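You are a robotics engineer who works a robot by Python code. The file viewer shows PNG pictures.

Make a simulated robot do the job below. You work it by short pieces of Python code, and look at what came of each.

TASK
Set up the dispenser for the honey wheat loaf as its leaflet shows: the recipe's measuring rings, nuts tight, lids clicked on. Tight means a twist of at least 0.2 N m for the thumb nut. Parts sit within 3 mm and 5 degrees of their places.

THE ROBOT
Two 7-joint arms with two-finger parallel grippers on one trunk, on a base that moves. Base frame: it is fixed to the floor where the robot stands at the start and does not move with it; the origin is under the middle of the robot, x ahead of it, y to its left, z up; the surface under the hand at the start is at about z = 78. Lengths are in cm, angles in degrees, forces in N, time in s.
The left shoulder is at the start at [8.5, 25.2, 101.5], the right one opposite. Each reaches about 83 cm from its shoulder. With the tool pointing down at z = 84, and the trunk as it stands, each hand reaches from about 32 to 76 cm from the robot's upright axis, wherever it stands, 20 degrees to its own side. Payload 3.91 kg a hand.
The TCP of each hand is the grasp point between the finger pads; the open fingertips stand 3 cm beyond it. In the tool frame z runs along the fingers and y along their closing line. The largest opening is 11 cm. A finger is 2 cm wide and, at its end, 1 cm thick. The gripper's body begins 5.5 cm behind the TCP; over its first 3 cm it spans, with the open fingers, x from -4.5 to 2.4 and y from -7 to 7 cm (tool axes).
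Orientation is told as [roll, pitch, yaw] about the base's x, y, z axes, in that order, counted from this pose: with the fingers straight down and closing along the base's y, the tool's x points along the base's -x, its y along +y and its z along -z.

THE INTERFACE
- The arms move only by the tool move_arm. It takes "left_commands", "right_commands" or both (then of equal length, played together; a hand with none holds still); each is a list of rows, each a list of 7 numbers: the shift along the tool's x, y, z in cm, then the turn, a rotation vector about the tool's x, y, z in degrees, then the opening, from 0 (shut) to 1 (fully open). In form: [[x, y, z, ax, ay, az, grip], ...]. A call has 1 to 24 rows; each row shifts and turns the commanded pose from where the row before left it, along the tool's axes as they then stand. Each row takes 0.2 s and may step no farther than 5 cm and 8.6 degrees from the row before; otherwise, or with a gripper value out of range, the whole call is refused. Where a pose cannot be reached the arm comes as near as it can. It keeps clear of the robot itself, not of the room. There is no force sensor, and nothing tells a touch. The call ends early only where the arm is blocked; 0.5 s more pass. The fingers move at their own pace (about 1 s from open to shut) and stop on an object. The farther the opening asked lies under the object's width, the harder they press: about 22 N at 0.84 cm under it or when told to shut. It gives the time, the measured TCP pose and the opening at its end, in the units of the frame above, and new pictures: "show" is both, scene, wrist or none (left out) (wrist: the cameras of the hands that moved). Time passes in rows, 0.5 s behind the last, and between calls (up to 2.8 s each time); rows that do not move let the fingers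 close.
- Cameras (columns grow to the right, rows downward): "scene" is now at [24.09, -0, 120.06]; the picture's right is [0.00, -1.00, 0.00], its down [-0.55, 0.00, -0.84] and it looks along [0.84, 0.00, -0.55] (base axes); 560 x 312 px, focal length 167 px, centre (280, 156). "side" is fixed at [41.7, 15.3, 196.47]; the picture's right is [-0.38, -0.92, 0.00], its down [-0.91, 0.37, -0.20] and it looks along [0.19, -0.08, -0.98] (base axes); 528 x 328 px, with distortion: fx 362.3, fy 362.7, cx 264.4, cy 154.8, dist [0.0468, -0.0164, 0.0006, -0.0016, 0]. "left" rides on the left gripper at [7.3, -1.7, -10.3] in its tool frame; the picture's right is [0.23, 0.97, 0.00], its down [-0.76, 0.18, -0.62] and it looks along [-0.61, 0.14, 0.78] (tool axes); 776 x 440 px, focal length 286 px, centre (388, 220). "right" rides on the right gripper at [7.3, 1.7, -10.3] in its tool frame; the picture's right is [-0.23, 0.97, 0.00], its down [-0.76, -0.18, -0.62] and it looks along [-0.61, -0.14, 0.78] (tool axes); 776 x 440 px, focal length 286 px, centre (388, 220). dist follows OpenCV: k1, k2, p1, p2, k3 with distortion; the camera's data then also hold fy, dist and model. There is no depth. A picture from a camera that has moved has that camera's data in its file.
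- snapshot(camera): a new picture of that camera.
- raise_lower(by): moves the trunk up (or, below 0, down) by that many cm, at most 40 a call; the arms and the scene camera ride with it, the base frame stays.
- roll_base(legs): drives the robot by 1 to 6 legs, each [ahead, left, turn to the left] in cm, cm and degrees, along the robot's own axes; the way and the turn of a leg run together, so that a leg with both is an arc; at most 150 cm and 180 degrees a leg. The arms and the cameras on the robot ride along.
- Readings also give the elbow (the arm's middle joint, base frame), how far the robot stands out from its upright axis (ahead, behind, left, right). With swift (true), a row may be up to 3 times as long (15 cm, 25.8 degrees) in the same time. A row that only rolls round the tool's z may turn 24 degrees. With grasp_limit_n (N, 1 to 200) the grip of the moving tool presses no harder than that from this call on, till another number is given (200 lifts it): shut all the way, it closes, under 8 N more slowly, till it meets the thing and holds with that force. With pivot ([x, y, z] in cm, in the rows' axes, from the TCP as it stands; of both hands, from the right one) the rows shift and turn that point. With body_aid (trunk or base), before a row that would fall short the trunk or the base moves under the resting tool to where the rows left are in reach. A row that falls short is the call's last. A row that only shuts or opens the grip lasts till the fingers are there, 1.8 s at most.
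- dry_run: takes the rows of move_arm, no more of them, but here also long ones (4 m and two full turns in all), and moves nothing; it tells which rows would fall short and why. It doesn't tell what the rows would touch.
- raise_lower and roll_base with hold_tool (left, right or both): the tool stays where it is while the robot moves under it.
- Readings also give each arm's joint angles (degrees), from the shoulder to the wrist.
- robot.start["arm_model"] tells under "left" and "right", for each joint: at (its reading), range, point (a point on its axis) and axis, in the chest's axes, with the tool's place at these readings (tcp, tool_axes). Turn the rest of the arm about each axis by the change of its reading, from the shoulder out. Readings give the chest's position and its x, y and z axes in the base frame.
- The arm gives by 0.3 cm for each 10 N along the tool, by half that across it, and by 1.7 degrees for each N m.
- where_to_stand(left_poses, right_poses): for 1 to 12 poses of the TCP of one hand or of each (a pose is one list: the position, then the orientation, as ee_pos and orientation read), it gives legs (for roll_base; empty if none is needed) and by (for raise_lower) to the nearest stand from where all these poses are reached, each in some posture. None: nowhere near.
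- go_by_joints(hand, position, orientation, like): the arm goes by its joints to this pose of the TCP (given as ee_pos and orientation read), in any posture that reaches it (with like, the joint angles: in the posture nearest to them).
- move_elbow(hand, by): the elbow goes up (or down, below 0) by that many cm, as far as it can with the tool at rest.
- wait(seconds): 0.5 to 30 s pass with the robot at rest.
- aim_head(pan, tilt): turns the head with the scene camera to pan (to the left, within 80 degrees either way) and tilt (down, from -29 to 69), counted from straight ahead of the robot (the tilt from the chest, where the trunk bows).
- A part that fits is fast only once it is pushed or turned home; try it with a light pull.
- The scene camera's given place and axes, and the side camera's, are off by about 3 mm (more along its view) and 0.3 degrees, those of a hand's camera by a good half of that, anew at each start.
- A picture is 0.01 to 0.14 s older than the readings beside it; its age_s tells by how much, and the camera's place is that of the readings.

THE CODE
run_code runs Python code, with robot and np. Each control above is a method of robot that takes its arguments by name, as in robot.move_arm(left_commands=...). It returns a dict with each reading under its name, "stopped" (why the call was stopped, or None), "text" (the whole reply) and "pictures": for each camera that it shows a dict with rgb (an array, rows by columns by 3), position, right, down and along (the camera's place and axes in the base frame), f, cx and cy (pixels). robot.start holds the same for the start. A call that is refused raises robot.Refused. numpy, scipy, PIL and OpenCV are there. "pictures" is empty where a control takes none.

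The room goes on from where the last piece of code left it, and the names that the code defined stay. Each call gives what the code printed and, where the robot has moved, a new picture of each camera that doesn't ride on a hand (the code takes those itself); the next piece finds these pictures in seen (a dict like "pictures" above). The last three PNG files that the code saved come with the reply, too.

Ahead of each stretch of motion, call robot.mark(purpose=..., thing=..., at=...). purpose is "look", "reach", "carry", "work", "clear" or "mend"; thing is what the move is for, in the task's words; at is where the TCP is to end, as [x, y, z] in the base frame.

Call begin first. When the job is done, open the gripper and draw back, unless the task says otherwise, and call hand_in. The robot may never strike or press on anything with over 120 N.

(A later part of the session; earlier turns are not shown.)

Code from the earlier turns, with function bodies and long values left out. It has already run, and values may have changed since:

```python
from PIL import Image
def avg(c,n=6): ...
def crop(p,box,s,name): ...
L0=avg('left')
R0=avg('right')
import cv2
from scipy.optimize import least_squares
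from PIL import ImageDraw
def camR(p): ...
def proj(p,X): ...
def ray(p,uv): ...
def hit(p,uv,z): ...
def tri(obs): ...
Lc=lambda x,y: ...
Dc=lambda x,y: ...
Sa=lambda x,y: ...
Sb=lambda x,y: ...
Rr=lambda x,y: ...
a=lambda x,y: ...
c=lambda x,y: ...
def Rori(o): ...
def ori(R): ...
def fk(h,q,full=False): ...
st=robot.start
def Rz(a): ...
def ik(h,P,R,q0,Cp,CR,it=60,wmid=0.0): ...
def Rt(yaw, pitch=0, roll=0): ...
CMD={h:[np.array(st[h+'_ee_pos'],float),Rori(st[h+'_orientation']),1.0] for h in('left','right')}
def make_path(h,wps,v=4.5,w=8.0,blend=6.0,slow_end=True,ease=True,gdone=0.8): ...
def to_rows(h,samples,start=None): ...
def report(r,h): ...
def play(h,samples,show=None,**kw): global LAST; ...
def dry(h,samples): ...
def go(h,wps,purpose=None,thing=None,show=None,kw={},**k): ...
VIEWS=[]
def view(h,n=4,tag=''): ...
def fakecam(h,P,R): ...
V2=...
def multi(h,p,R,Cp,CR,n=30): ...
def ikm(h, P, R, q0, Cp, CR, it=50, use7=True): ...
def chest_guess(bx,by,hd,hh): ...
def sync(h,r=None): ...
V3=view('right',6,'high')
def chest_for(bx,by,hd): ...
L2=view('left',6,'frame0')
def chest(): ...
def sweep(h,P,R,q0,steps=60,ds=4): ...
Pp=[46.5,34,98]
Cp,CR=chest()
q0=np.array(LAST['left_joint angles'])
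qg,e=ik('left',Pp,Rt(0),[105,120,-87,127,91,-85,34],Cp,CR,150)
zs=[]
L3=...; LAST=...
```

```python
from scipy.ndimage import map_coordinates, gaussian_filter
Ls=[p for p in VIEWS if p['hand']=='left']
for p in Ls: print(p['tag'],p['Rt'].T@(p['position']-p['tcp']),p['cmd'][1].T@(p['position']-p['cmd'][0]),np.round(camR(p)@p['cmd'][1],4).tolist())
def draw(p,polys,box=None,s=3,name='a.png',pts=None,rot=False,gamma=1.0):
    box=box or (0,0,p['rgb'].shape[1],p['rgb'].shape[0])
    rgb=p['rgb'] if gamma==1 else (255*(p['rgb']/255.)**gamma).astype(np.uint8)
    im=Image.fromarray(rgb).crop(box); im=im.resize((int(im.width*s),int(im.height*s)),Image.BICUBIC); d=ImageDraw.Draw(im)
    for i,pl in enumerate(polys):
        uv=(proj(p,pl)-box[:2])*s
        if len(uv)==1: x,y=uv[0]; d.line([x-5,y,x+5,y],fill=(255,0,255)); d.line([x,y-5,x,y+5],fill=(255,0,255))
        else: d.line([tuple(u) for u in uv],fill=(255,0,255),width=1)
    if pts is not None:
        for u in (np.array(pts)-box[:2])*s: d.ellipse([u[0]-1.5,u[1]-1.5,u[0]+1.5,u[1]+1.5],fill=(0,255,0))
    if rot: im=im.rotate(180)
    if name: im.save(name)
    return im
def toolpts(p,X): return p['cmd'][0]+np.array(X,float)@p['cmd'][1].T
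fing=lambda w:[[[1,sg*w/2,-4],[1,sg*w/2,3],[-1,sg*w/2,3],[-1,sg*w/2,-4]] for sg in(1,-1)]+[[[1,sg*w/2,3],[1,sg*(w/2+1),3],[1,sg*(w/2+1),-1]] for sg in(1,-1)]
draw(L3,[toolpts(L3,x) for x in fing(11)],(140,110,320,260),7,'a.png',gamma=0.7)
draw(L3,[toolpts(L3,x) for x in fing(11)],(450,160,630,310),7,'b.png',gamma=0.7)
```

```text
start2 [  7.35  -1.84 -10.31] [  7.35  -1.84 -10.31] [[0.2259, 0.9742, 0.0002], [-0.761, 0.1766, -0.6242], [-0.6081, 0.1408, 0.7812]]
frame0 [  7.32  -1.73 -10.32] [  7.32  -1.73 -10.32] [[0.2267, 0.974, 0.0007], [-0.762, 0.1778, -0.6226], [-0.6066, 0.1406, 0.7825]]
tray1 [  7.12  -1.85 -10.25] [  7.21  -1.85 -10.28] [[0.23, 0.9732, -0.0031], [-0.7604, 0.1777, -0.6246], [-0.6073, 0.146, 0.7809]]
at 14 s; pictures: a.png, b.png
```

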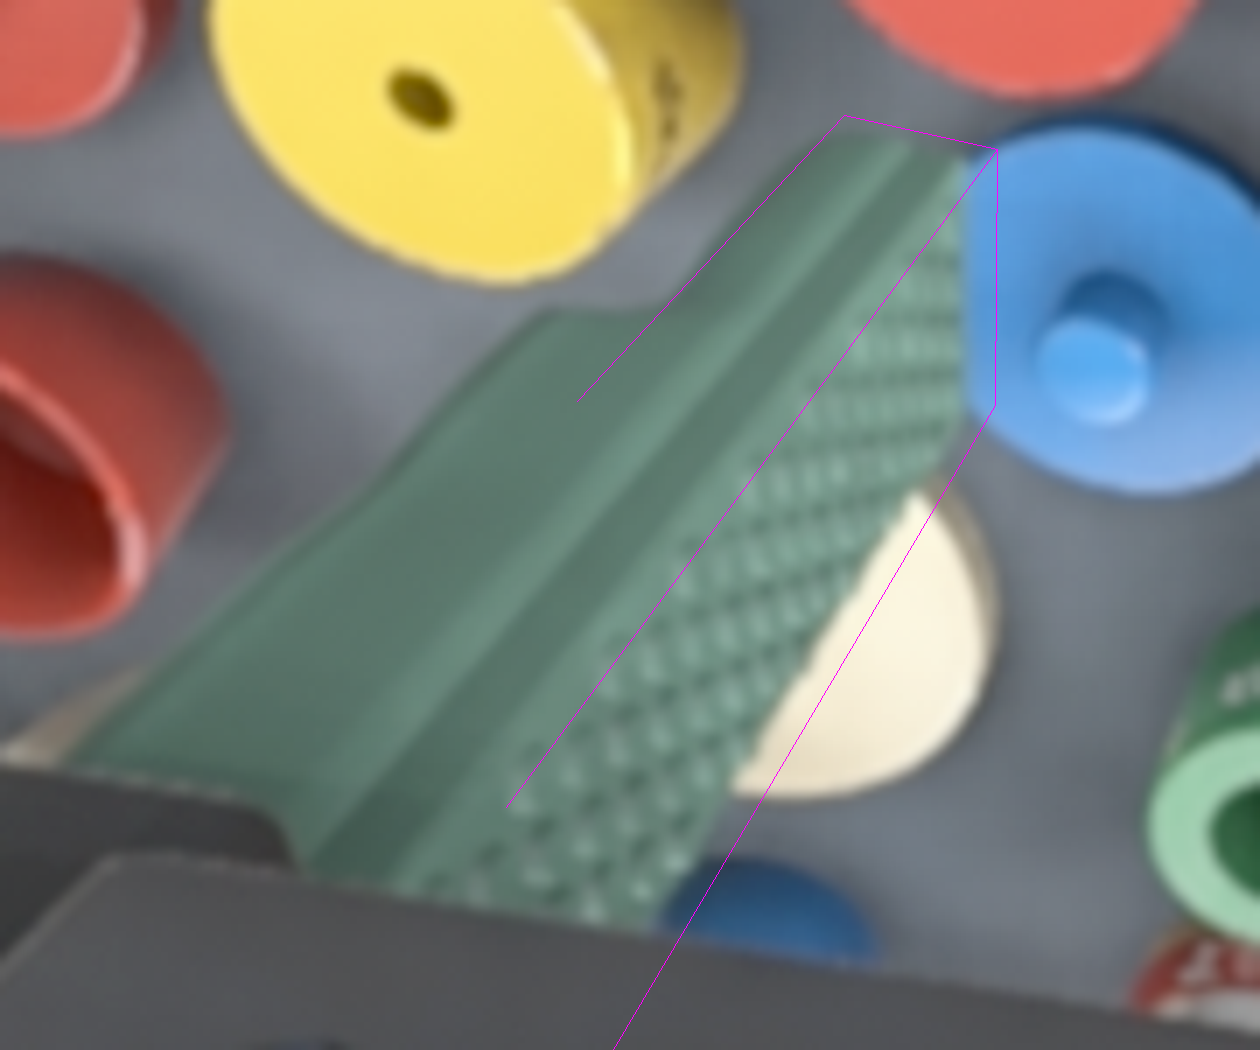

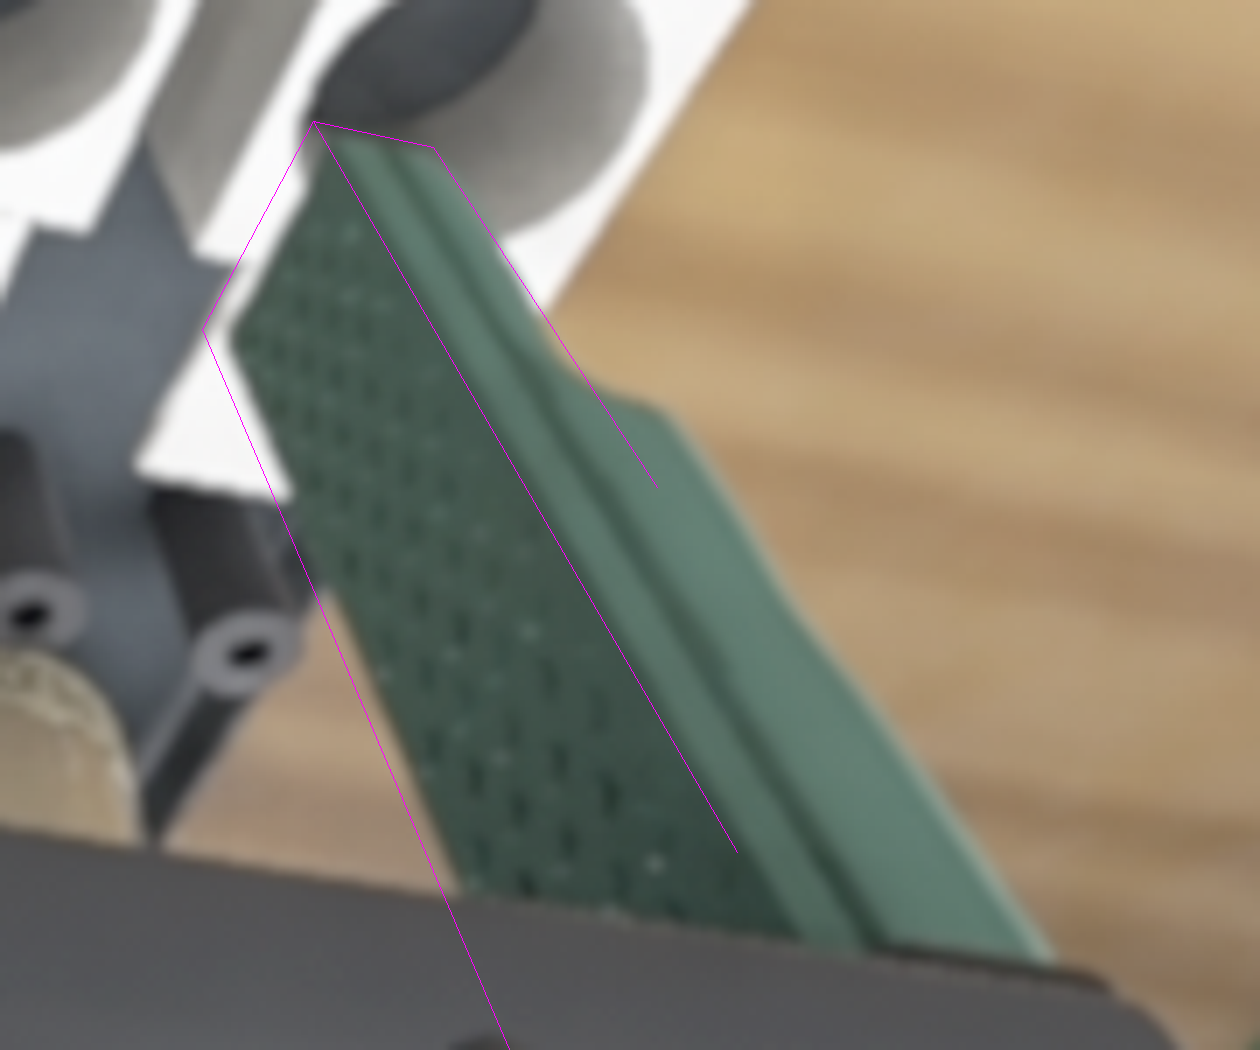

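```python
def seg(a,b,n=8,m=0.12):
    a=np.array(a,float);b=np.array(b,float); t=np.linspace(m,1-m,n)[:,None]
    return a+(b-a)*t, np.tile((b-a)/np.linalg.norm(b-a),(n,1))
def circ(c,r,n=24,a0=0,a1=360):
    a=np.radians(np.linspace(a0,a1,n,endpoint=(a1-a0)<360))
    return np.array(c,float)+r*np.stack([np.cos(a),np.sin(a),0*a],1), np.stack([-np.sin(a),np.cos(a),0*a],1)
def sil(c,r,z0,z1,cam,n=6,r1=None):
    c=np.array(c[:2],float); d=np.array(cam[:2])-c; D=np.linalg.norm(d); a=np.arctan2(d[1],d[0]); b=np.arccos(min(0.999,r/D)); r1=r if r1 is None else r1
    return [seg([*(c+r*np.array([np.cos(a+s*b),np.sin(a+s*b)])),z0],[*(c+r1*np.array([np.cos(a+s*b),np.sin(a+s*b)])),z1],n) for s in(1,-1)]
def xf(els,R,t): return [(X@R.T+t,Tn@R.T) for X,Tn in els]
def cat(els): return np.concatenate([e[0] for e in els]),np.concatenate([e[1] for e in els])
MOUNT={'left':np.zeros(6),'right':np.zeros(6),'scene':np.zeros(6),'side':np.zeros(6)}
def corr(p,m=None,dv=None):
    """camera with mount correction (camera axes: shift cm, turn deg)"""
    d=np.array(MOUNT[p['hand']] if m is None else m,float)+(p.get('dv',0) if dv is None else dv)
    R=camR(p); Rn=cv2.Rodrigues(np.radians(d[3:]))[0].T@R
    q=dict(p); q['position']=p['position']+d[:3]@R; q['right'],q['down'],q['along']=Rn; return q
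def gmask(p):
    if 'mask' in p: return p['mask']
    H,W=p['rgb'].shape[:2]; m=np.zeros((H,W),np.uint8)
    if p['hand'] in('left','right'):
        poly=[(0,440),(0,330),(65,285),(100,240),(150,228),(610,295),(776,400),(776,440)] 
        if p['hand']=='right': poly=[(776-x,y-2) for x,y in poly]
        cv2.fillPoly(m,[np.array(poly,np.int32)],1)
        w=p['width']
        for sg in(1,-1):
            for (z0,z1,t) in((3.05,0.3,1.15),(0.3,-3,1.75),(-3,-5.5,2.3)):
                B=[[x,sg*(w/2+y),z] for x in(-1.05,1.05) for y in(0.1,t) for z in(z0,z1)]
                cv2.fillConvexPoly(m,cv2.convexHull(proj(p,toolpts(p,B)).astype(np.int32)),1)
        m=cv2.dilate(m,np.ones((7,7),np.uint8))
    p['mask']=m; return m
def edges(p,cam,X,Tn,rad,thr=3.0,pol=None):
    if 'sm' not in p: p['sm']=gaussian_filter(p['rgb'].astype(np.float32),(0.5,0.5,0))
    uv=proj(cam,X); t=proj(cam,X+0.01*Tn)-uv; t/=np.linalg.norm(t,axis=1)[:,None]+1e-12; n=np.stack([-t[:,1],t[:,0]],1)
    s=np.arange(-rad-1,rad+1.01,0.25); prof=0
    for o in(-0.8,0,0.8):
        Q=uv[:,None]+s[None,:,None]*n[:,None]+o*t[:,None]-0.5
        prof=prof+np.stack([map_coordinates(p['sm'][...,c],[Q[...,1],Q[...,0]],order=1,mode='nearest') for c in range(3)],-1)/3
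    g=np.linalg.norm(prof[:,4:]-prof[:,:-4],axis=-1)/np.sqrt(3); sg=s[2:-2]
    k=np.argmax(g*np.exp(-0.5*(sg/(1.2*rad))**2),1); off=np.zeros(len(k)); ok=np.ones(len(k),bool)
    for i,kk in enumerate(k):
        while 0<kk<len(sg)-1 and max(g[i,kk-1],g[i,kk+1])>g[i,kk]: kk+=1 if g[i,kk+1]>g[i,kk-1] else -1
        if kk in(0,len(sg)-1) or g[i,kk]<thr: ok[i]=False; continue
        a=b=kk; lv=0.7*g[i,kk]
        while a>0 and lv<g[i,a-1]<=g[i,a]: a-=1
        while b<len(sg)-1 and lv<g[i,b+1]<=g[i,b]: b+=1
        w=g[i,a:b+1]-lv; off[i]=(w*sg[a:b+1]).sum()/w.sum()
    E=uv+off[:,None]*n; H,W=p['rgb'].shape[:2]
    ins=(uv[:,0]>3)&(uv[:,0]<W-3)&(uv[:,1]>3)&(uv[:,1]<H-3)&(((X-cam['position'])@cam['along'])>1); ok&=ins
    m=gmask(p); ok&=m[np.clip(uv[:,1].astype(int),0,H-1),np.clip(uv[:,0].astype(int),0,W-1)]==0
    return E,n,ok
def fit(model,par,free,views,rads=(4,2.5,2),prior={},cal=(),pv=False,verbose=True,thr=3.0,fs=0.4):
    """model(par,view,cam)->list of elements. free: names. cal: hands whose mount is free"""
    par=dict(par); par0=dict(par); nf=len(free)
    x=np.r_[[par[k] for k in free],np.concatenate([MOUNT[h] for h in cal]+[np.zeros(0)]),np.concatenate([p.get('dv',np.zeros(6)) for p in views]) if pv else []]
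    def unpack(x):
        P=dict(par); P.update(zip(free,x[:nf])); M={h:x[nf+6*i:nf+6*i+6] for i,h in enumerate(cal)}; o=nf+6*len(cal)
        DV=[x[o+6*i:o+6*i+6] for i in range(len(views))] if pv else [None]*len(views)
        return P,M,DV,[corr(p,M.get(p['hand']),dv) for p,dv in zip(views,DV)]
    for rad in rads:
        P,M,DV,cams=unpack(x); obs=[]
        for p,c in zip(views,cams):
            X,Tn=cat(model(P,p,c)); obs.append(edges(p,c,X,Tn,rad,thr))
        def res(x,only=False):
            P,M,DV,cams=unpack(x); out=[]
            for p,c,(E,n,ok) in zip(views,cams,obs):
                X,_=cat(model(P,p,c)); out.append(((proj(c,X[ok])-E[ok])*n[ok]).sum(1) if ok.any() else np.zeros(0))
            if only: return out
            r=np.concatenate(out); r=np.sign(r)*fs*np.sqrt(np.log1p((r/fs)**2))/0.6
            pr=[(P[k]-par0[k])/prior.get(k,3.0) for k in free]
            for h in cal: pr+=list(M[h]/(0.17 if h in('left','right') else 0.4))
            if pv:
                for dv in DV: pr+=list(dv/np.array([.03,.03,.03,.05,.05,.05]))
            return np.r_[r,pr]
        sol=least_squares(res,x,diff_step=None,max_nfev=15,x_scale=1.0); x=sol.x
    P,M,DV,cams=unpack(x); rs=res(x,True)
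    sd=np.sqrt(np.diag(np.linalg.pinv(sol.jac.T@sol.jac)))
    for h in cal: MOUNT[h]=M[h].copy()
    if pv:
        for p,dv in zip(views,DV): p['dv']=dv.copy()
    if verbose:
        print(' '.join(f"{k}={P[k]:.2f}({sd[i]:.2f})" for i,k in enumerate(free)))
        print('  res',[(p['tag'],len(r),round(float(np.median(np.abs(r))),2) if len(r) else None) for p,r in zip(views,rs)])
        for i,h in enumerate(cal): print('  mount',h,M[h],sd[nf+6*i:nf+6*i+6])
        if pv: print('  dv',[dv.round(2).tolist() for dv in DV])
    return P
def show(model,P,p,box=None,s=3,name='a.png',extra=[],pad=15,gamma=1.0,rot=False):
    c=corr(p); els=model(P,p,c); X,Tn=cat(els); E,n,ok=edges(p,c,X,Tn,2)
    if box is None:
        uv=proj(c,X); H,W=p['rgb'].shape[:2]
        box=(int(max(0,uv[:,0].min()-pad)),int(max(0,uv[:,1].min()-pad)),int(min(W,uv[:,0].max()+pad)),int(min(H,uv[:,1].max()+pad)))
        s=min(8,1200/(box[2]-box[0]),800/(box[3]-box[1]))
    return draw(c,[e[0] for e in els]+extra,box,s,name,pts=E[ok],gamma=gamma,rot=rot)
for p,tag,h in((L0,'L0','left'),(R0,'R0','right')):
    p.update(hand=h,tag=tag,width=11.0,cmd=[np.array(st[h+'_ee_pos']),Rori(st[h+'_orientation'])])
def slide_els(P,tail=True):
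    w,f,b,r,tw,tl=P['s_hw'],P['s_f'],P['s_b'],P['s_r'],P['s_tw'],P['s_tl']
    e=[seg([-f,-w,0],[-f,-0.8,0],4),seg([-f,0.8,0],[-f,w,0],4),seg([-f,-w,0],[b,-w,0]),seg([-f,w,0],[b,w,0]),circ([0,0,0],r)]
    if tail: e+=[seg([b,-tw,0],[tl,-tw,0],5),seg([b,tw,0],[tl,tw,0],5),seg([tl,-tw,0],[tl,tw,0],5)]
    return e
def tray_model(P,p,c):
    e=[]
    for k in 'ABC': e+=xf(slide_els(P),Rz(P['s%s_a'%k]),[P['s%s_x'%k],P['s%s_y'%k],P['s_z']])
    for k in('red','blue','cream','yel','green'):
        cc=np.array([P['r%s_x'%k],P['r%s_y'%k],P['r_z']]); a=np.degrees(np.arctan2(*(cc-c['position'])[1::-1]))
        e+=[circ(cc,P['r_R'],16,a-90,a+90),circ(cc,P['r%s_r'%k],14)]
    for v in(-1,0,1): e+=xf([circ([0,v*P['pitch'],0],P['p_r'],16)],Rz(P['p_a']),[P['p_x'],P['p_y'],P['p_z']])
    e+=xf([circ([0,s*P['p_sv'],0],P['p_sr'],8) for s in(1,-1)]+[seg([s*P['p_hw'],-16,0],[s*P['p_hw'],16,0],20) for s in(1,-1)]+[seg([-2.5,s*P['p_hl'],0],[2.5,s*P['p_hl'],0],5) for s in(1,-1)],Rz(P['p_a']),[P['p_x'],P['p_y'],P['p_z']])
    return e
u2=lambda p,x,y,z:hit(p,(x/2,y/2),z)
for nm,(x,y) in dict(c1=(692,207),c2=(820,235),c3=(788,357),c4=(676,335),t1=(683,407),t2=(755,419),h=(744,286),hl=(693,282),hr=(796,290)).items(): print(nm,u2(L3,x,y,81.0))
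for nm,(x,y) in dict(p1=(439,36),p2=(1146,221),p3=(1225,95),ph=(1159,154),m=(844,63),ml=(805,63),mr=(883,63)).items(): print(nm,u2(L3,x,y,78.9))
for nm,(x,y) in dict(r=(564,187),rl=(505,183),rr=(625,192)).items(): print(nm,u2(L3,x,y,81.0))
```

```text
c1 [48.02 30.32 81.  ]
c2 [47.9  36.42 81.  ]
c3 [54.7  36.55 81.  ]
c4 [54.75 30.42 81.  ]
t1 [59.34 31.4  81.  ]
t2 [59.24 35.67 81.  ]
h [51.23 33.41 81.  ]
hl [51.61 30.88 81.  ]
hr [50.84 36.   81.  ]
p1 [44.23 18.88 78.9 ]
p2 [44.12 52.57 78.9 ]
p3 [38.48 52.57 78.9 ]
ph [41.26 51.23 78.9 ]
m [41.23 35.71 78.9 ]
ml [41.62 34.08 78.9 ]
mr [40.85 37.35 78.9 ]
r [48.47 24.59 81.  ]
rl [48.9  22.02 81.  ]
rr [48.06 27.28 81.  ]
at 14 s; pictures: none, as the robot has not moved
```

```python
PT=dict(s_hw=3.05,s_f=3.3,s_b=3.4,s_r=2.6,s_tw=2.1,s_tl=8.0,s_z=81.0,sA_x=51.3,sA_y=33.45,sA_a=0,sB_x=51.3,sB_y=41.3,sB_a=0,sC_x=51.3,sC_y=49.2,sC_a=0,
 r_z=81.0,r_R=2.6,rred_x=48.5,rred_y=24.7,rred_r=0.6,rblue_x=41.5,rblue_y=15.6,rblue_r=1.05,rcream_x=41.5,rcream_y=8.8,rcream_r=2.1,ryel_x=53,ryel_y=17.3,ryel_r=0.4,rgreen_x=63.5,rgreen_y=30,rgreen_r=1.5,
 pitch=9.15,p_r=1.7,p_a=0,p_x=41.3,p_y=35.75,p_z=78.9,p_sv=15.35,p_sr=0.45,p_hw=2.8,p_hl=16.85)
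vs=[L0,L2,L3]
PT=fit(tray_model,PT,list(PT),vs,rads=(5,3,2),cal=['left'])
PT=fit(tray_model,PT,list(PT),vs,rads=(2,2),cal=['left'],pv=True)
show(tray_model,PT,L3,(150,0,640,250),3.2,'a.png'); show(tray_model,PT,L2,(410,0,776,170),4,'b.png'); show(tray_model,PT,L0,(245,45,555,245),4.5,'c.png')
```

```text
s_hw=2.99(0.01) s_f=3.30(0.02) s_b=3.56(2.99) s_r=2.51(0.01) s_tw=2.09(0.02) s_tl=7.65(0.03) s_z=82.04(0.19) sA_x=51.11(0.12) sA_y=33.55(0.09) sA_a=0.01(0.21) sB_x=51.14(0.13) sB_y=41.28(0.10) sB_a=-0.11(0.22) sC_x=51.14(0.14) sC_y=49.03(0.11) sC_a=-0.19(0.34) r_z=82.69(0.18) r_R=2.48(0.01) rred_x=48.15(0.11) rred_y=25.24(0.09) rred_r=0.55(0.01) rblue_x=41.44(0.10) rblue_y=16.16(0.08) rblue_r=0.98(0.02) rcream_x=41.38(0.10) rcream_y=9.42(0.08) rcream_r=2.28(0.03) ryel_x=52.43(0.11) ryel_y=18.05(0.09) ryel_r=0.36(0.02) rgreen_x=62.65(0.13) rgreen_y=30.22(0.10) rgreen_r=1.40(0.02) pitch=9.10(0.02) p_r=1.62(0.01) p_a=-0.10(0.09) p_x=41.48(0.10) p_y=35.80(0.08) p_z=79.98(0.18) p_sv=14.98(0.04) p_sr=0.37(0.02) p_hw=2.76(0.01) p_hl=16.22(0.04)
  res [('L0', 399, 0.2), ('frame0', 155, 0.51), ('tray1', 337, 0.14)]
  mount left [ 0.14  0.16  0.14 -0.04 -0.15  0.2 ] [0.1  0.13 0.15 0.04 0.04 0.07]
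s_hw=2.95(0.01) s_f=3.24(0.02) s_b=4.08(2.94) s_r=2.47(0.01) s_tw=2.06(0.01) s_tl=7.58(0.03) s_z=82.49(0.19) sA_x=51.01(0.15) sA_y=33.52(0.15) sA_a=0.01(0.20) sB_x=51.00(0.16) sB_y=41.13(0.16) sB_a=-0.03(0.22) sC_x=50.99(0.16) sC_y=48.74(0.17) sC_a=-0.21(0.28) r_z=82.69(0.19) r_R=2.49(0.01) rred_x=48.28(0.15) rred_y=25.22(0.14) rred_r=0.54(0.01) rblue_x=41.59(0.14) rblue_y=16.16(0.13) rblue_r=0.98(0.02) rcream_x=41.56(0.14) rcream_y=9.43(0.13) rcream_r=2.28(0.03) ryel_x=52.59(0.15) ryel_y=18.02(0.15) ryel_r=0.35(0.01) rgreen_x=62.78(0.17) rgreen_y=30.23(0.17) rgreen_r=1.42(0.02) pitch=9.04(0.03) p_r=1.61(0.01) p_a=0.06(0.13) p_x=41.54(0.14) p_y=35.72(0.14) p_z=80.20(0.19) p_sv=14.87(0.05) p_sr=0.36(0.02) p_hw=2.75(0.01) p_hl=16.12(0.05)
  res [('L0', 399, 0.2), ('frame0', 265, 0.1), ('tray1', 332, 0.13)]
  mount left [ 0.09  0.22  0.18 -0.1  -0.1   0.07] [0.13 0.15 0.15 0.09 0.09 0.1 ]
  dv [[0.01, 0.0, 0.03, -0.0, 0.01, 0.03], [-0.02, 0.01, 0.0, -0.03, -0.02, 0.04], [0.01, -0.01, -0.02, 0.02, 0.01, -0.06]]
at 14 s; pictures: a.png, b.png, c.png
```

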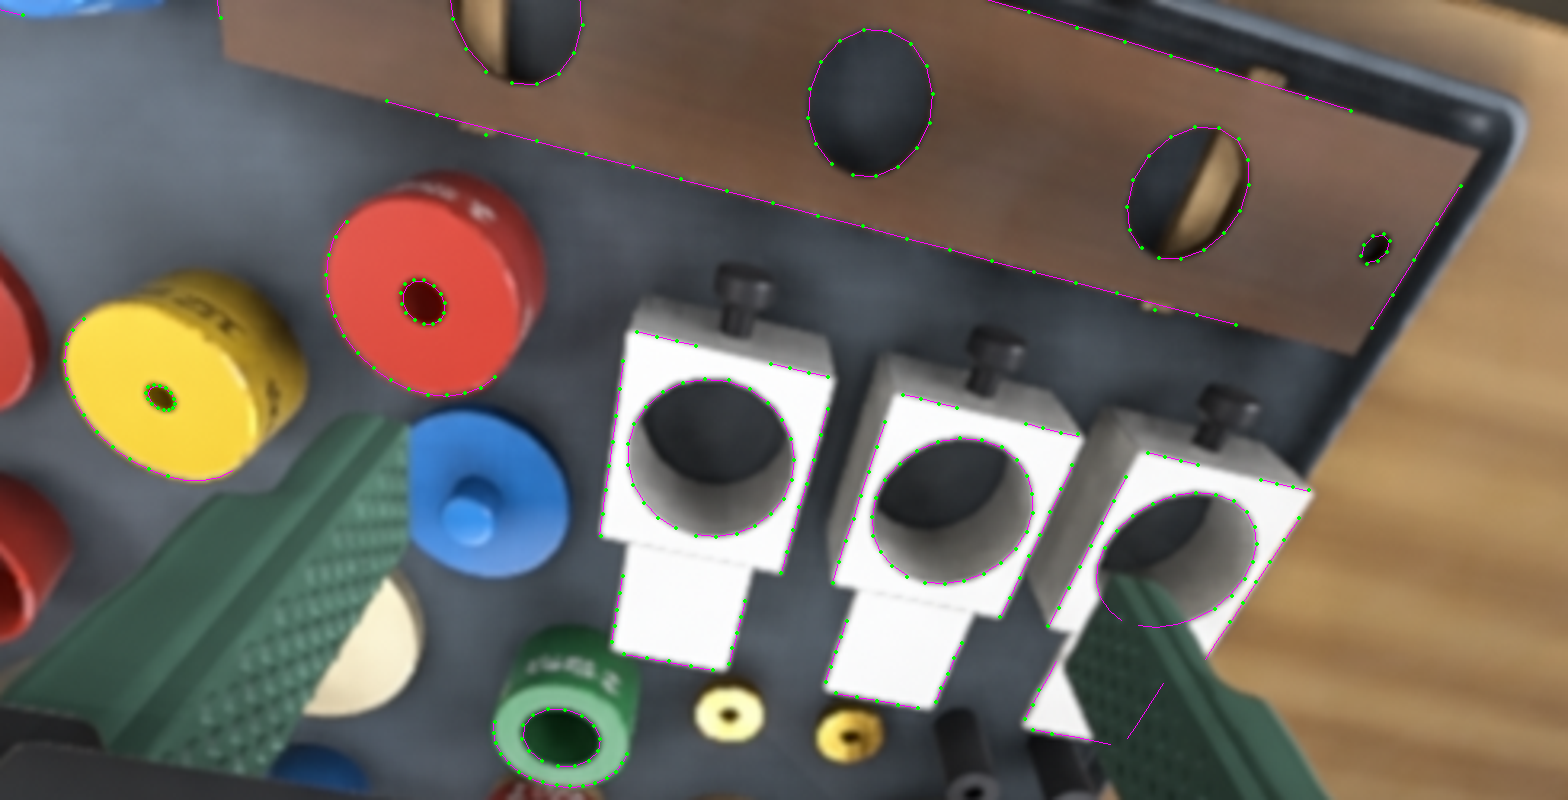

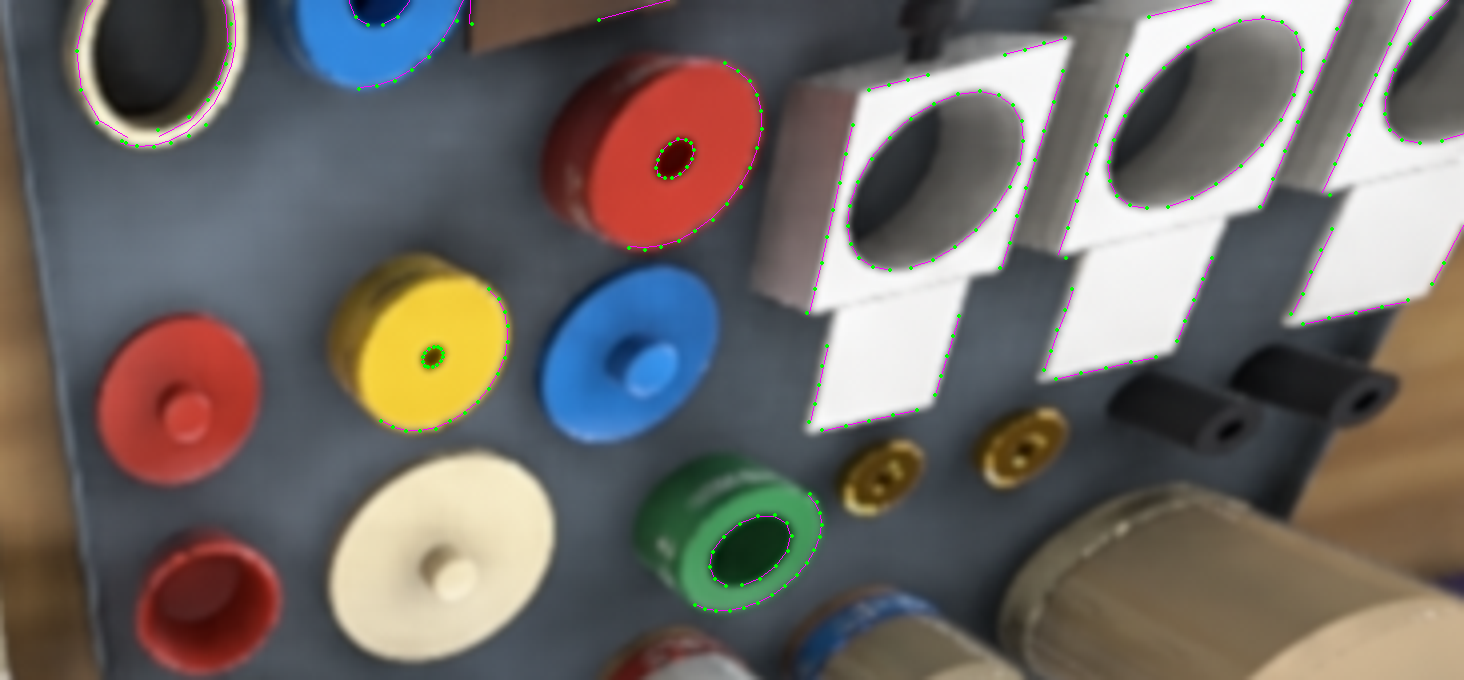

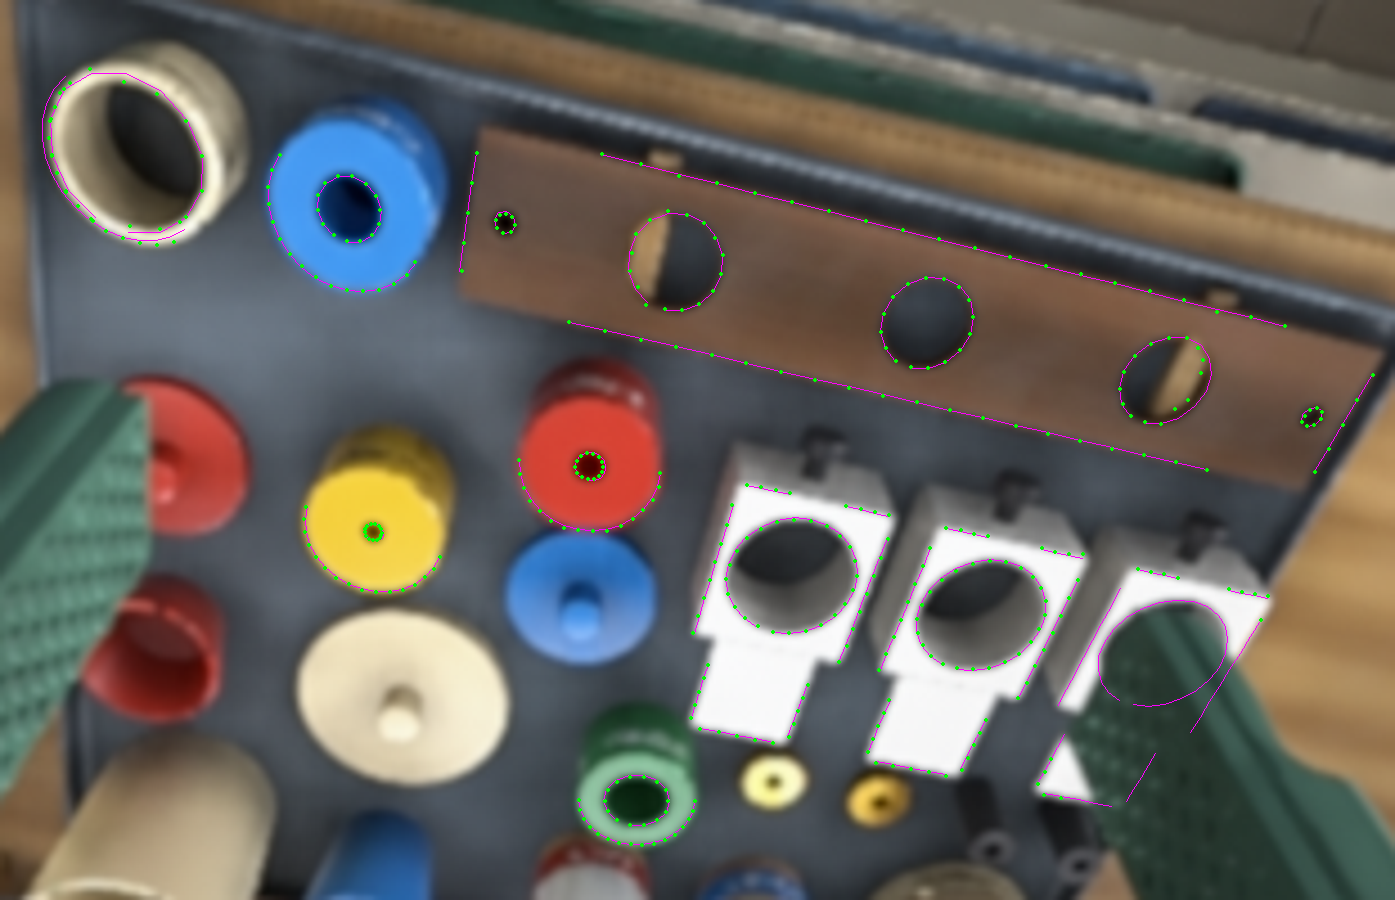

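```python
def FR(P): return Rz(P['f_a']),np.array([P['f_x'],P['f_y'],P['f_z']])
def fw(P,u,v,z=0): R,t=FR(P); return R@np.array([u,v,z],float)+t
def frame_model(P,p,c,guides=(1,0,-1),holes=(1,0,-1),studs=(1,-1)):
    R,t=FR(P); cam=R.T@(c['position']-t); e=[]
    hl,uf,ub=P['d_hl'],P['d_f'],P['d_b']
    e+=[seg([uf,-hl,0],[uf,hl,0],20)]
    for s in(1,-1):
        if s*cam[1]<hl: e+=[seg([uf,s*hl,0],[-3,s*hl,0],8)]
    if p.get('back',True): e+=[seg([ub,s*(hl-0.2),0],[ub,s*12.5,0],3) for s in(1,-1)]+[seg([ub,s*3.6,0],[ub,s*5.5,0],2) for s in(1,-1)]
    for v in holes: e+=[circ([P['h_u'],v*P['pitch'],0],P['h_r'],14,100,260),circ([P['h_u'],v*P['pitch'],0],P['h_r'],6,-50,50)]
    for v in guides:
        v0=v*P['pitch']; gi,go_,gh,g0,g1=P['g_in'],P['g_out'],P['g_h'],P['g_f'],P['g_b']
        for s in(1,-1):
            for y,sd in((v0+s*gi,-s),(v0+s*go_,s)):
                z=0 if (cam[1]-y)*sd>0 else gh
                e+=[seg([g0+0.3,y,z],[g1-1.0,y,z],6)]
        e+=[seg([g1,v0-gi+.6,0],[g1,v0+gi-.6,0],6)]
        e+=[seg([g0,v0+s*(gi+go_)/2-.02,0],[g0,v0+s*(gi+go_)/2+.02,0],1) for s in(1,-1)]
    for s in studs: e+=sil([P['st_u'],s*P['st_v']],P['st_r'],0.2,4.0,cam,8)
    return xf(e,R,t)
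for nm,(x,y) in dict(FL=(827,345),FR=(342,342),BL=(816,497),h1=(722,388),h2=(594,387),g1a=(767,426),g1b=(681,426),g1c=(766,488),g2a=(643,426),g2b=(558,426),st=(802,454)).items(): print(nm,u2(L2,x,y,92))
r2=lambda x,y:(V2,(776-x/2,440-y/2))
for nm,o in dict(FL=[r2(163,798),(R0,(240+1446/6,110+343/6))],FR=[r2(1204,647),(R0,(240+50/6,110+323/6))],h2=[r2(696,657),(R0,(240+756/6,110+464/6))],h1=[r2(448,693),(R0,(240+1126/6,110+470/6))],h3=[r2(941,621),(R0,(240+385/6,110+460/6))],st1=[r2(389,625),(R0,(240+1322/6,110+657/6))],st2=[r2(1025,531),(V3,(259,37))]).items(): print(nm,tri(o))
```

```text
FL [56.41  1.85 92.  ]
FR [ 48.85 -28.98  92.  ]
BL [69.85 -1.48 92.  ]
h1 [58.04 -5.83 92.  ]
h2 [ 55.92 -14.43  92.  ]
g1a [61.97 -3.59 92.  ]
g1b [60.52 -9.69 92.  ]
g1c [67.96 -5.16 92.  ]
g2a [ 59.88 -12.39  92.  ]
g2b [ 58.45 -18.42  92.  ]
st [65.16 -1.65 92.  ]
FL (array([56.69,  1.7 , 91.74]), [[0.2, -0.2], [-0.1, 0.1]])
FR (array([ 48.73, -29.5 ,  91.73]), [[-0.0, -0.0], [0.0, 0.0]])
h2 (array([ 56.26, -14.78,  91.51]), [[-0.2, 0.2], [0.3, -0.1]])
h1 (array([58.39, -5.92, 91.61]), [[-0.6, 0.5], [0.6, -0.6]])
h3 (array([ 54.09, -23.66,  91.45]), [[0.0, -0.0], [-0.1, 0.0]])
st1 (array([65.35, -1.77, 91.76]), [[-0.2, 0.1], [0.2, -0.2]])
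st2 (array([ 57.66, -30.3 ,  92.03]), [[-0.1, -0.0], [0.2, 0.0]])
at 14 s; pictures: none, as the robot has not moved
```

```python
PF=dict(f_x=61.6,f_y=-16.1,f_z=91.8,f_a=-14.0,d_hl=16.1,d_f=-9.15,d_b=4.8,h_u=-5.6,h_r=2.1,pitch=9.1,g_in=3.0,g_out=3.3,g_h=0.5,g_f=-2.8,g_b=3.3,st_u=0,st_v=14.9,st_r=0.3)
V3['back']=True; V2['back']=False
vs=[R0,V2,V3,L2]
fr=[k for k in PF if k!='st_u']
PF=fit(frame_model,PF,fr,vs,rads=(4,3,2),cal=['right'],pv=False,prior=dict(g_h=0.3,g_in=0.3,g_out=0.3))
PF=fit(frame_model,PF,fr,vs,rads=(2,1.5),cal=['right'],pv=True,prior=dict(g_h=0.3,g_in=0.3,g_out=0.3))
show(frame_model,PF,V2,name='a.png'); show(frame_model,PF,L2,name='b.png'); show(frame_model,PF,R0,name='c.png')
```

```text
f_x=62.14(0.06) f_y=-16.16(0.03) f_z=91.93(0.05) f_a=-14.35(0.05) d_hl=15.95(0.03) d_f=-9.42(0.05) d_b=4.44(0.06) h_u=-5.80(0.05) h_r=2.14(0.01) pitch=8.98(0.01) g_in=2.98(0.01) g_out=3.30(0.01) g_h=0.68(0.04) g_f=-2.82(0.06) g_b=3.30(0.05) st_v=14.80(0.03) st_r=0.37(0.01)
  res [('R0', 195, 0.16), ('strip', 190, 0.24), ('high', 120, 0.15), ('frame0', 156, 0.11)]
  mount right [ 0.31  0.16  0.45 -0.16 -0.21 -0.07] [0.05 0.05 0.03 0.07 0.05 0.03]
f_x=62.00(0.09) f_y=-16.11(0.07) f_z=91.90(0.10) f_a=-14.35(0.09) d_hl=15.98(0.04) d_f=-9.35(0.06) d_b=4.54(0.06) h_u=-5.73(0.06) h_r=2.14(0.01) pitch=9.00(0.02) g_in=2.98(0.01) g_out=3.30(0.01) g_h=0.68(0.04) g_f=-2.75(0.06) g_b=3.39(0.06) st_v=14.79(0.05) st_r=0.37(0.01)
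  res [('R0', 196, 0.14), ('strip', 189, 0.18), ('high', 119, 0.13), ('frame0', 153, 0.13)]
  mount right [ 0.24  0.22  0.37  0.01 -0.1  -0.01] [0.08 0.07 0.05 0.09 0.09 0.06]
  dv [[-0.0, -0.0, -0.0, 0.0, 0.0, -0.01], [0.01, -0.01, -0.01, 0.05, 0.01, 0.01], [-0.0, 0.02, 0.02, -0.05, -0.03, 0.0], [-0.01, -0.02, -0.0, 0.03, -0.01, 0.0]]
at 14 s; pictures: a.png, b.png, c.png
```

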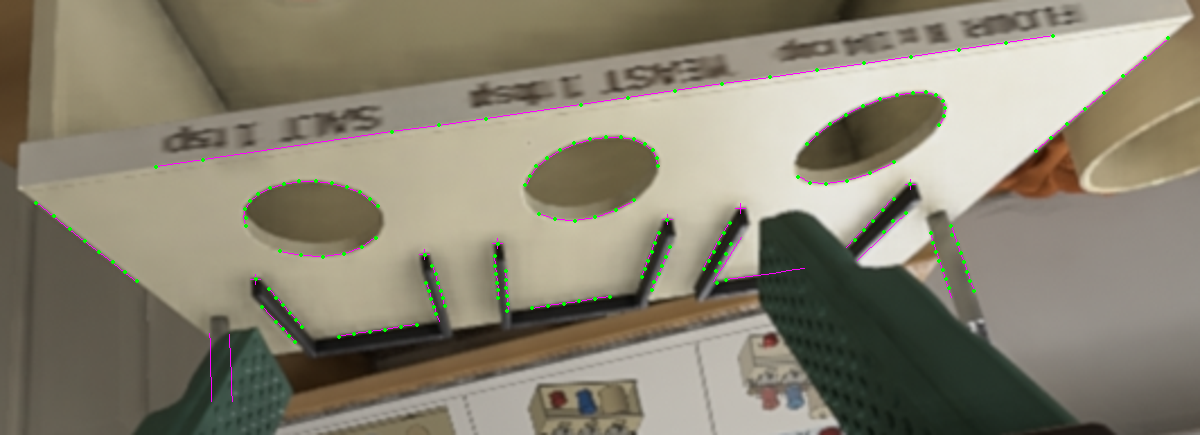

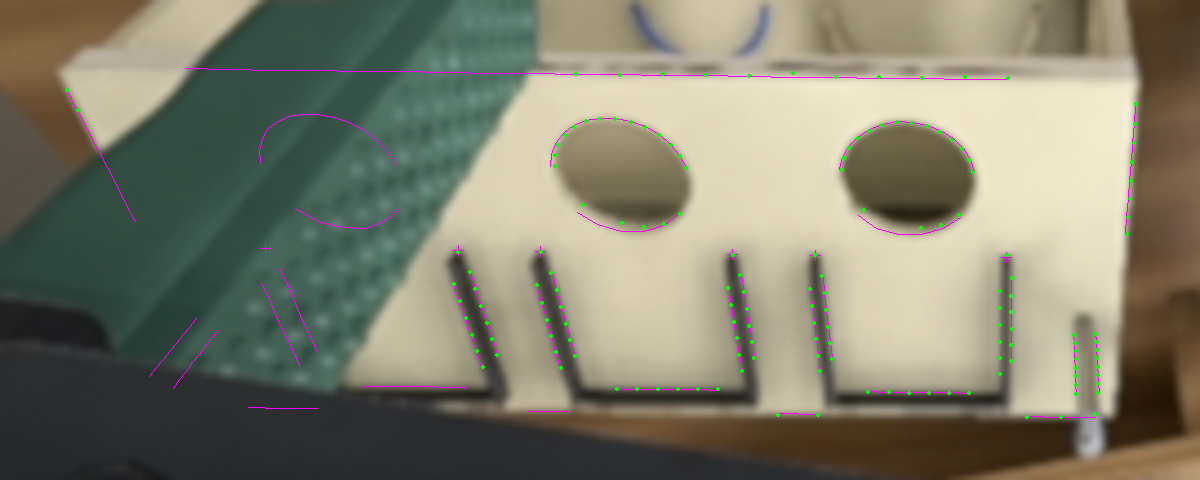

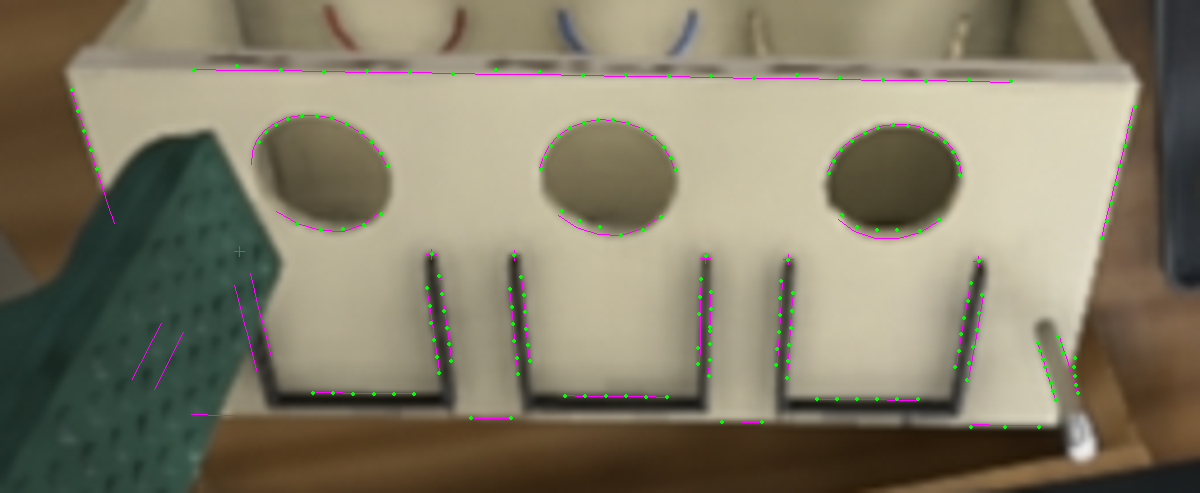

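```python
PT['s_b']=3.25; PT['t_z']=78.8
def bot_model(P,p,c):
    e=[]
    for k in 'AB':
        w,f=P['s_hw'],P['s_f']; cc=np.array([P['s%s_x'%k],P['s%s_y'%k],P['t_z']]); a=np.degrees(np.arctan2(*(cc-c['position'])[1::-1]))
        els=[circ([0,0,0],P['s_r'],10,a-35,a+35)]
        if p['tag']!='frame0': els+=[seg([-f,-w,0],[-f,-1.3,0],4),seg([-f,1.3,0],[-f,w,0],4)]
        if c['position'][1]<cc[1]-6 and (k=='A'): els+=[seg([-f,-w,0],[f,-w,0],8)]
        e+=xf(els,np.eye(3),cc)
    return e
PT=fit(bot_model,PT,['t_z'],[L0,L2,L3],rads=(3,2))
print(fit(bot_model,PT,['t_z'],[L3],rads=(2,))['t_z'],fit(bot_model,PT,['t_z'],[L2],rads=(2,))['t_z'])
show(bot_model,PT,L3,name='a.png',pad=30)
```

```text
t_z=78.80(0.02)
  res [('L0', 38, 0.09), ('frame0', 28, 0.26), ('tray1', 36, 0.09)]
t_z=78.81(0.03)
  res [('tray1', 36, 0.08)]
t_z=78.77(0.03)
  res [('frame0', 28, 0.24)]
78.81093504819334 78.77302571683863
at 14 s; pictures: a.png
```

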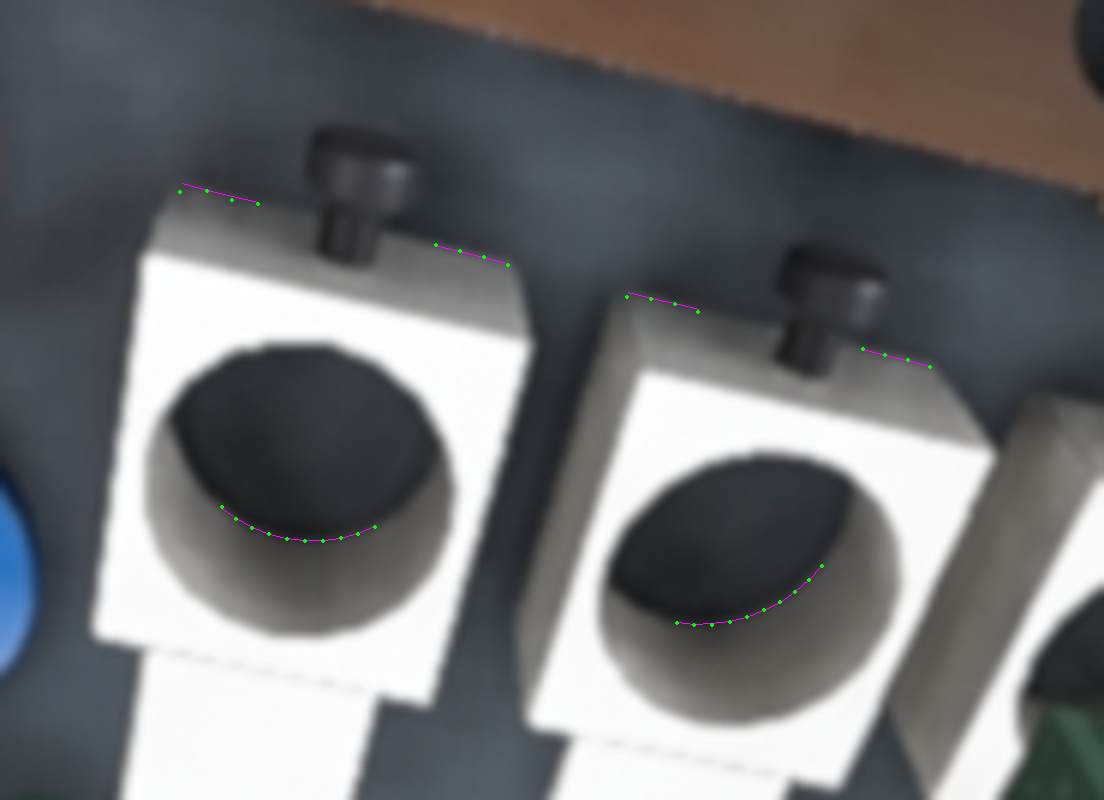

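```python
r=go('left',[([51.0,33.5,87.5],Rt(0),6.4/11)],'reach','slide',v=4)
L4=view('left',5,'preA')
def tray_model2(P,p,c):
    e=[]
    for k in p.get('slides','ABC'): e+=xf(slide_els(P),Rz(P['s%s_a'%k]),[P['s%s_x'%k],P['s%s_y'%k],P['s_z']])
    for k in('red','blue','cream','yel','green'):
        cc=np.array([P['r%s_x'%k],P['r%s_y'%k],P['r_z']]); a=np.degrees(np.arctan2(*(cc-c['position'])[1::-1]))
        e+=[circ(cc,P['r_R'],16,a-90,a+90)]+([circ(cc,P['r%s_r'%k],14)] if k!='cream' else [])
    for v in(-1,0,1): e+=xf([circ([0,v*P['pitch'],0],P['p_r'],16)],Rz(P['p_a']),[P['p_x'],P['p_y'],P['p_z']])
    e+=xf([circ([0,s*P['p_sv'],0],P['p_sr'],8) for s in(1,-1)]+[seg([s*P['p_hw'],-16,0],[s*P['p_hw'],16,0],20) for s in(1,-1)]+[seg([-2.5,s*P['p_hl'],0],[2.5,s*P['p_hl'],0],5) for s in(1,-1)],Rz(P['p_a']),[P['p_x'],P['p_y'],P['p_z']])
    return e
fr=[k for k in PT if k not in('s_b','t_z','rcream_r')]
PT=fit(tray_model2,PT,fr,[L0,L2,L3,L4],rads=(4,2),cal=['left'],pv=True)
c=corr(L4)
show(tray_model2,PT,L4,(200,20,600,300),4,'a.png',extra=[toolpts(L4,x) for x in fing(L4['width'])])
```

```text
t=14.9 left pos [50.99 33.46 87.42] ori [0.1, 0.2, -0.1] w 6.37 | err [-0.01 -0.04 -0.08] [ 0.1  0.2 -0.1] | q [93.3, 106.7, -96.1, 115.6, 84.2, -65.6, 36.3] stopped None
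s_hw=2.93(0.01) s_f=3.21(0.01) s_r=2.49(0.01) s_tw=2.04(0.01) s_tl=7.55(0.02) s_z=82.53(0.18) sA_x=50.91(0.13) sA_y=33.48(0.14) sA_a=0.14(0.17) sB_x=50.89(0.13) sB_y=41.09(0.14) sB_a=-0.00(0.19) sC_x=50.87(0.14) sC_y=48.70(0.14) sC_a=-0.04(0.22) r_z=82.73(0.18) r_R=2.48(0.01) rred_x=48.19(0.12) rred_y=25.20(0.13) rred_r=0.55(0.01) rblue_x=41.53(0.12) rblue_y=16.16(0.13) rblue_r=0.98(0.02) rcream_x=41.57(0.12) rcream_y=9.66(0.13) ryel_x=52.50(0.13) ryel_y=18.01(0.14) ryel_r=0.36(0.01) rgreen_x=62.65(0.14) rgreen_y=30.22(0.15) rgreen_r=1.42(0.02) pitch=9.00(0.02) p_r=1.60(0.01) p_a=0.15(0.12) p_x=41.44(0.12) p_y=35.67(0.13) p_z=80.32(0.18) p_sv=14.82(0.03) p_sr=0.39(0.01) p_hw=2.73(0.01) p_hl=16.06(0.03)
  res [('L0', 387, 0.23), ('frame0', 259, 0.12), ('tray1', 337, 0.12), ('preA', 247, 0.23)]
  mount left [ 0.08  0.23  0.17 -0.02 -0.09  0.05] [0.13 0.14 0.15 0.07 0.07 0.1 ]
  dv [[0.01, -0.0, 0.04, 0.0, 0.02, 0.03], [-0.02, 0.01, 0.0, -0.03, -0.02, 0.02], [0.01, -0.03, -0.06, 0.06, 0.03, -0.08], [-0.01, 0.03, 0.03, -0.03, -0.04, 0.04]]
at 15 s; pictures: scene, side, a.png
```

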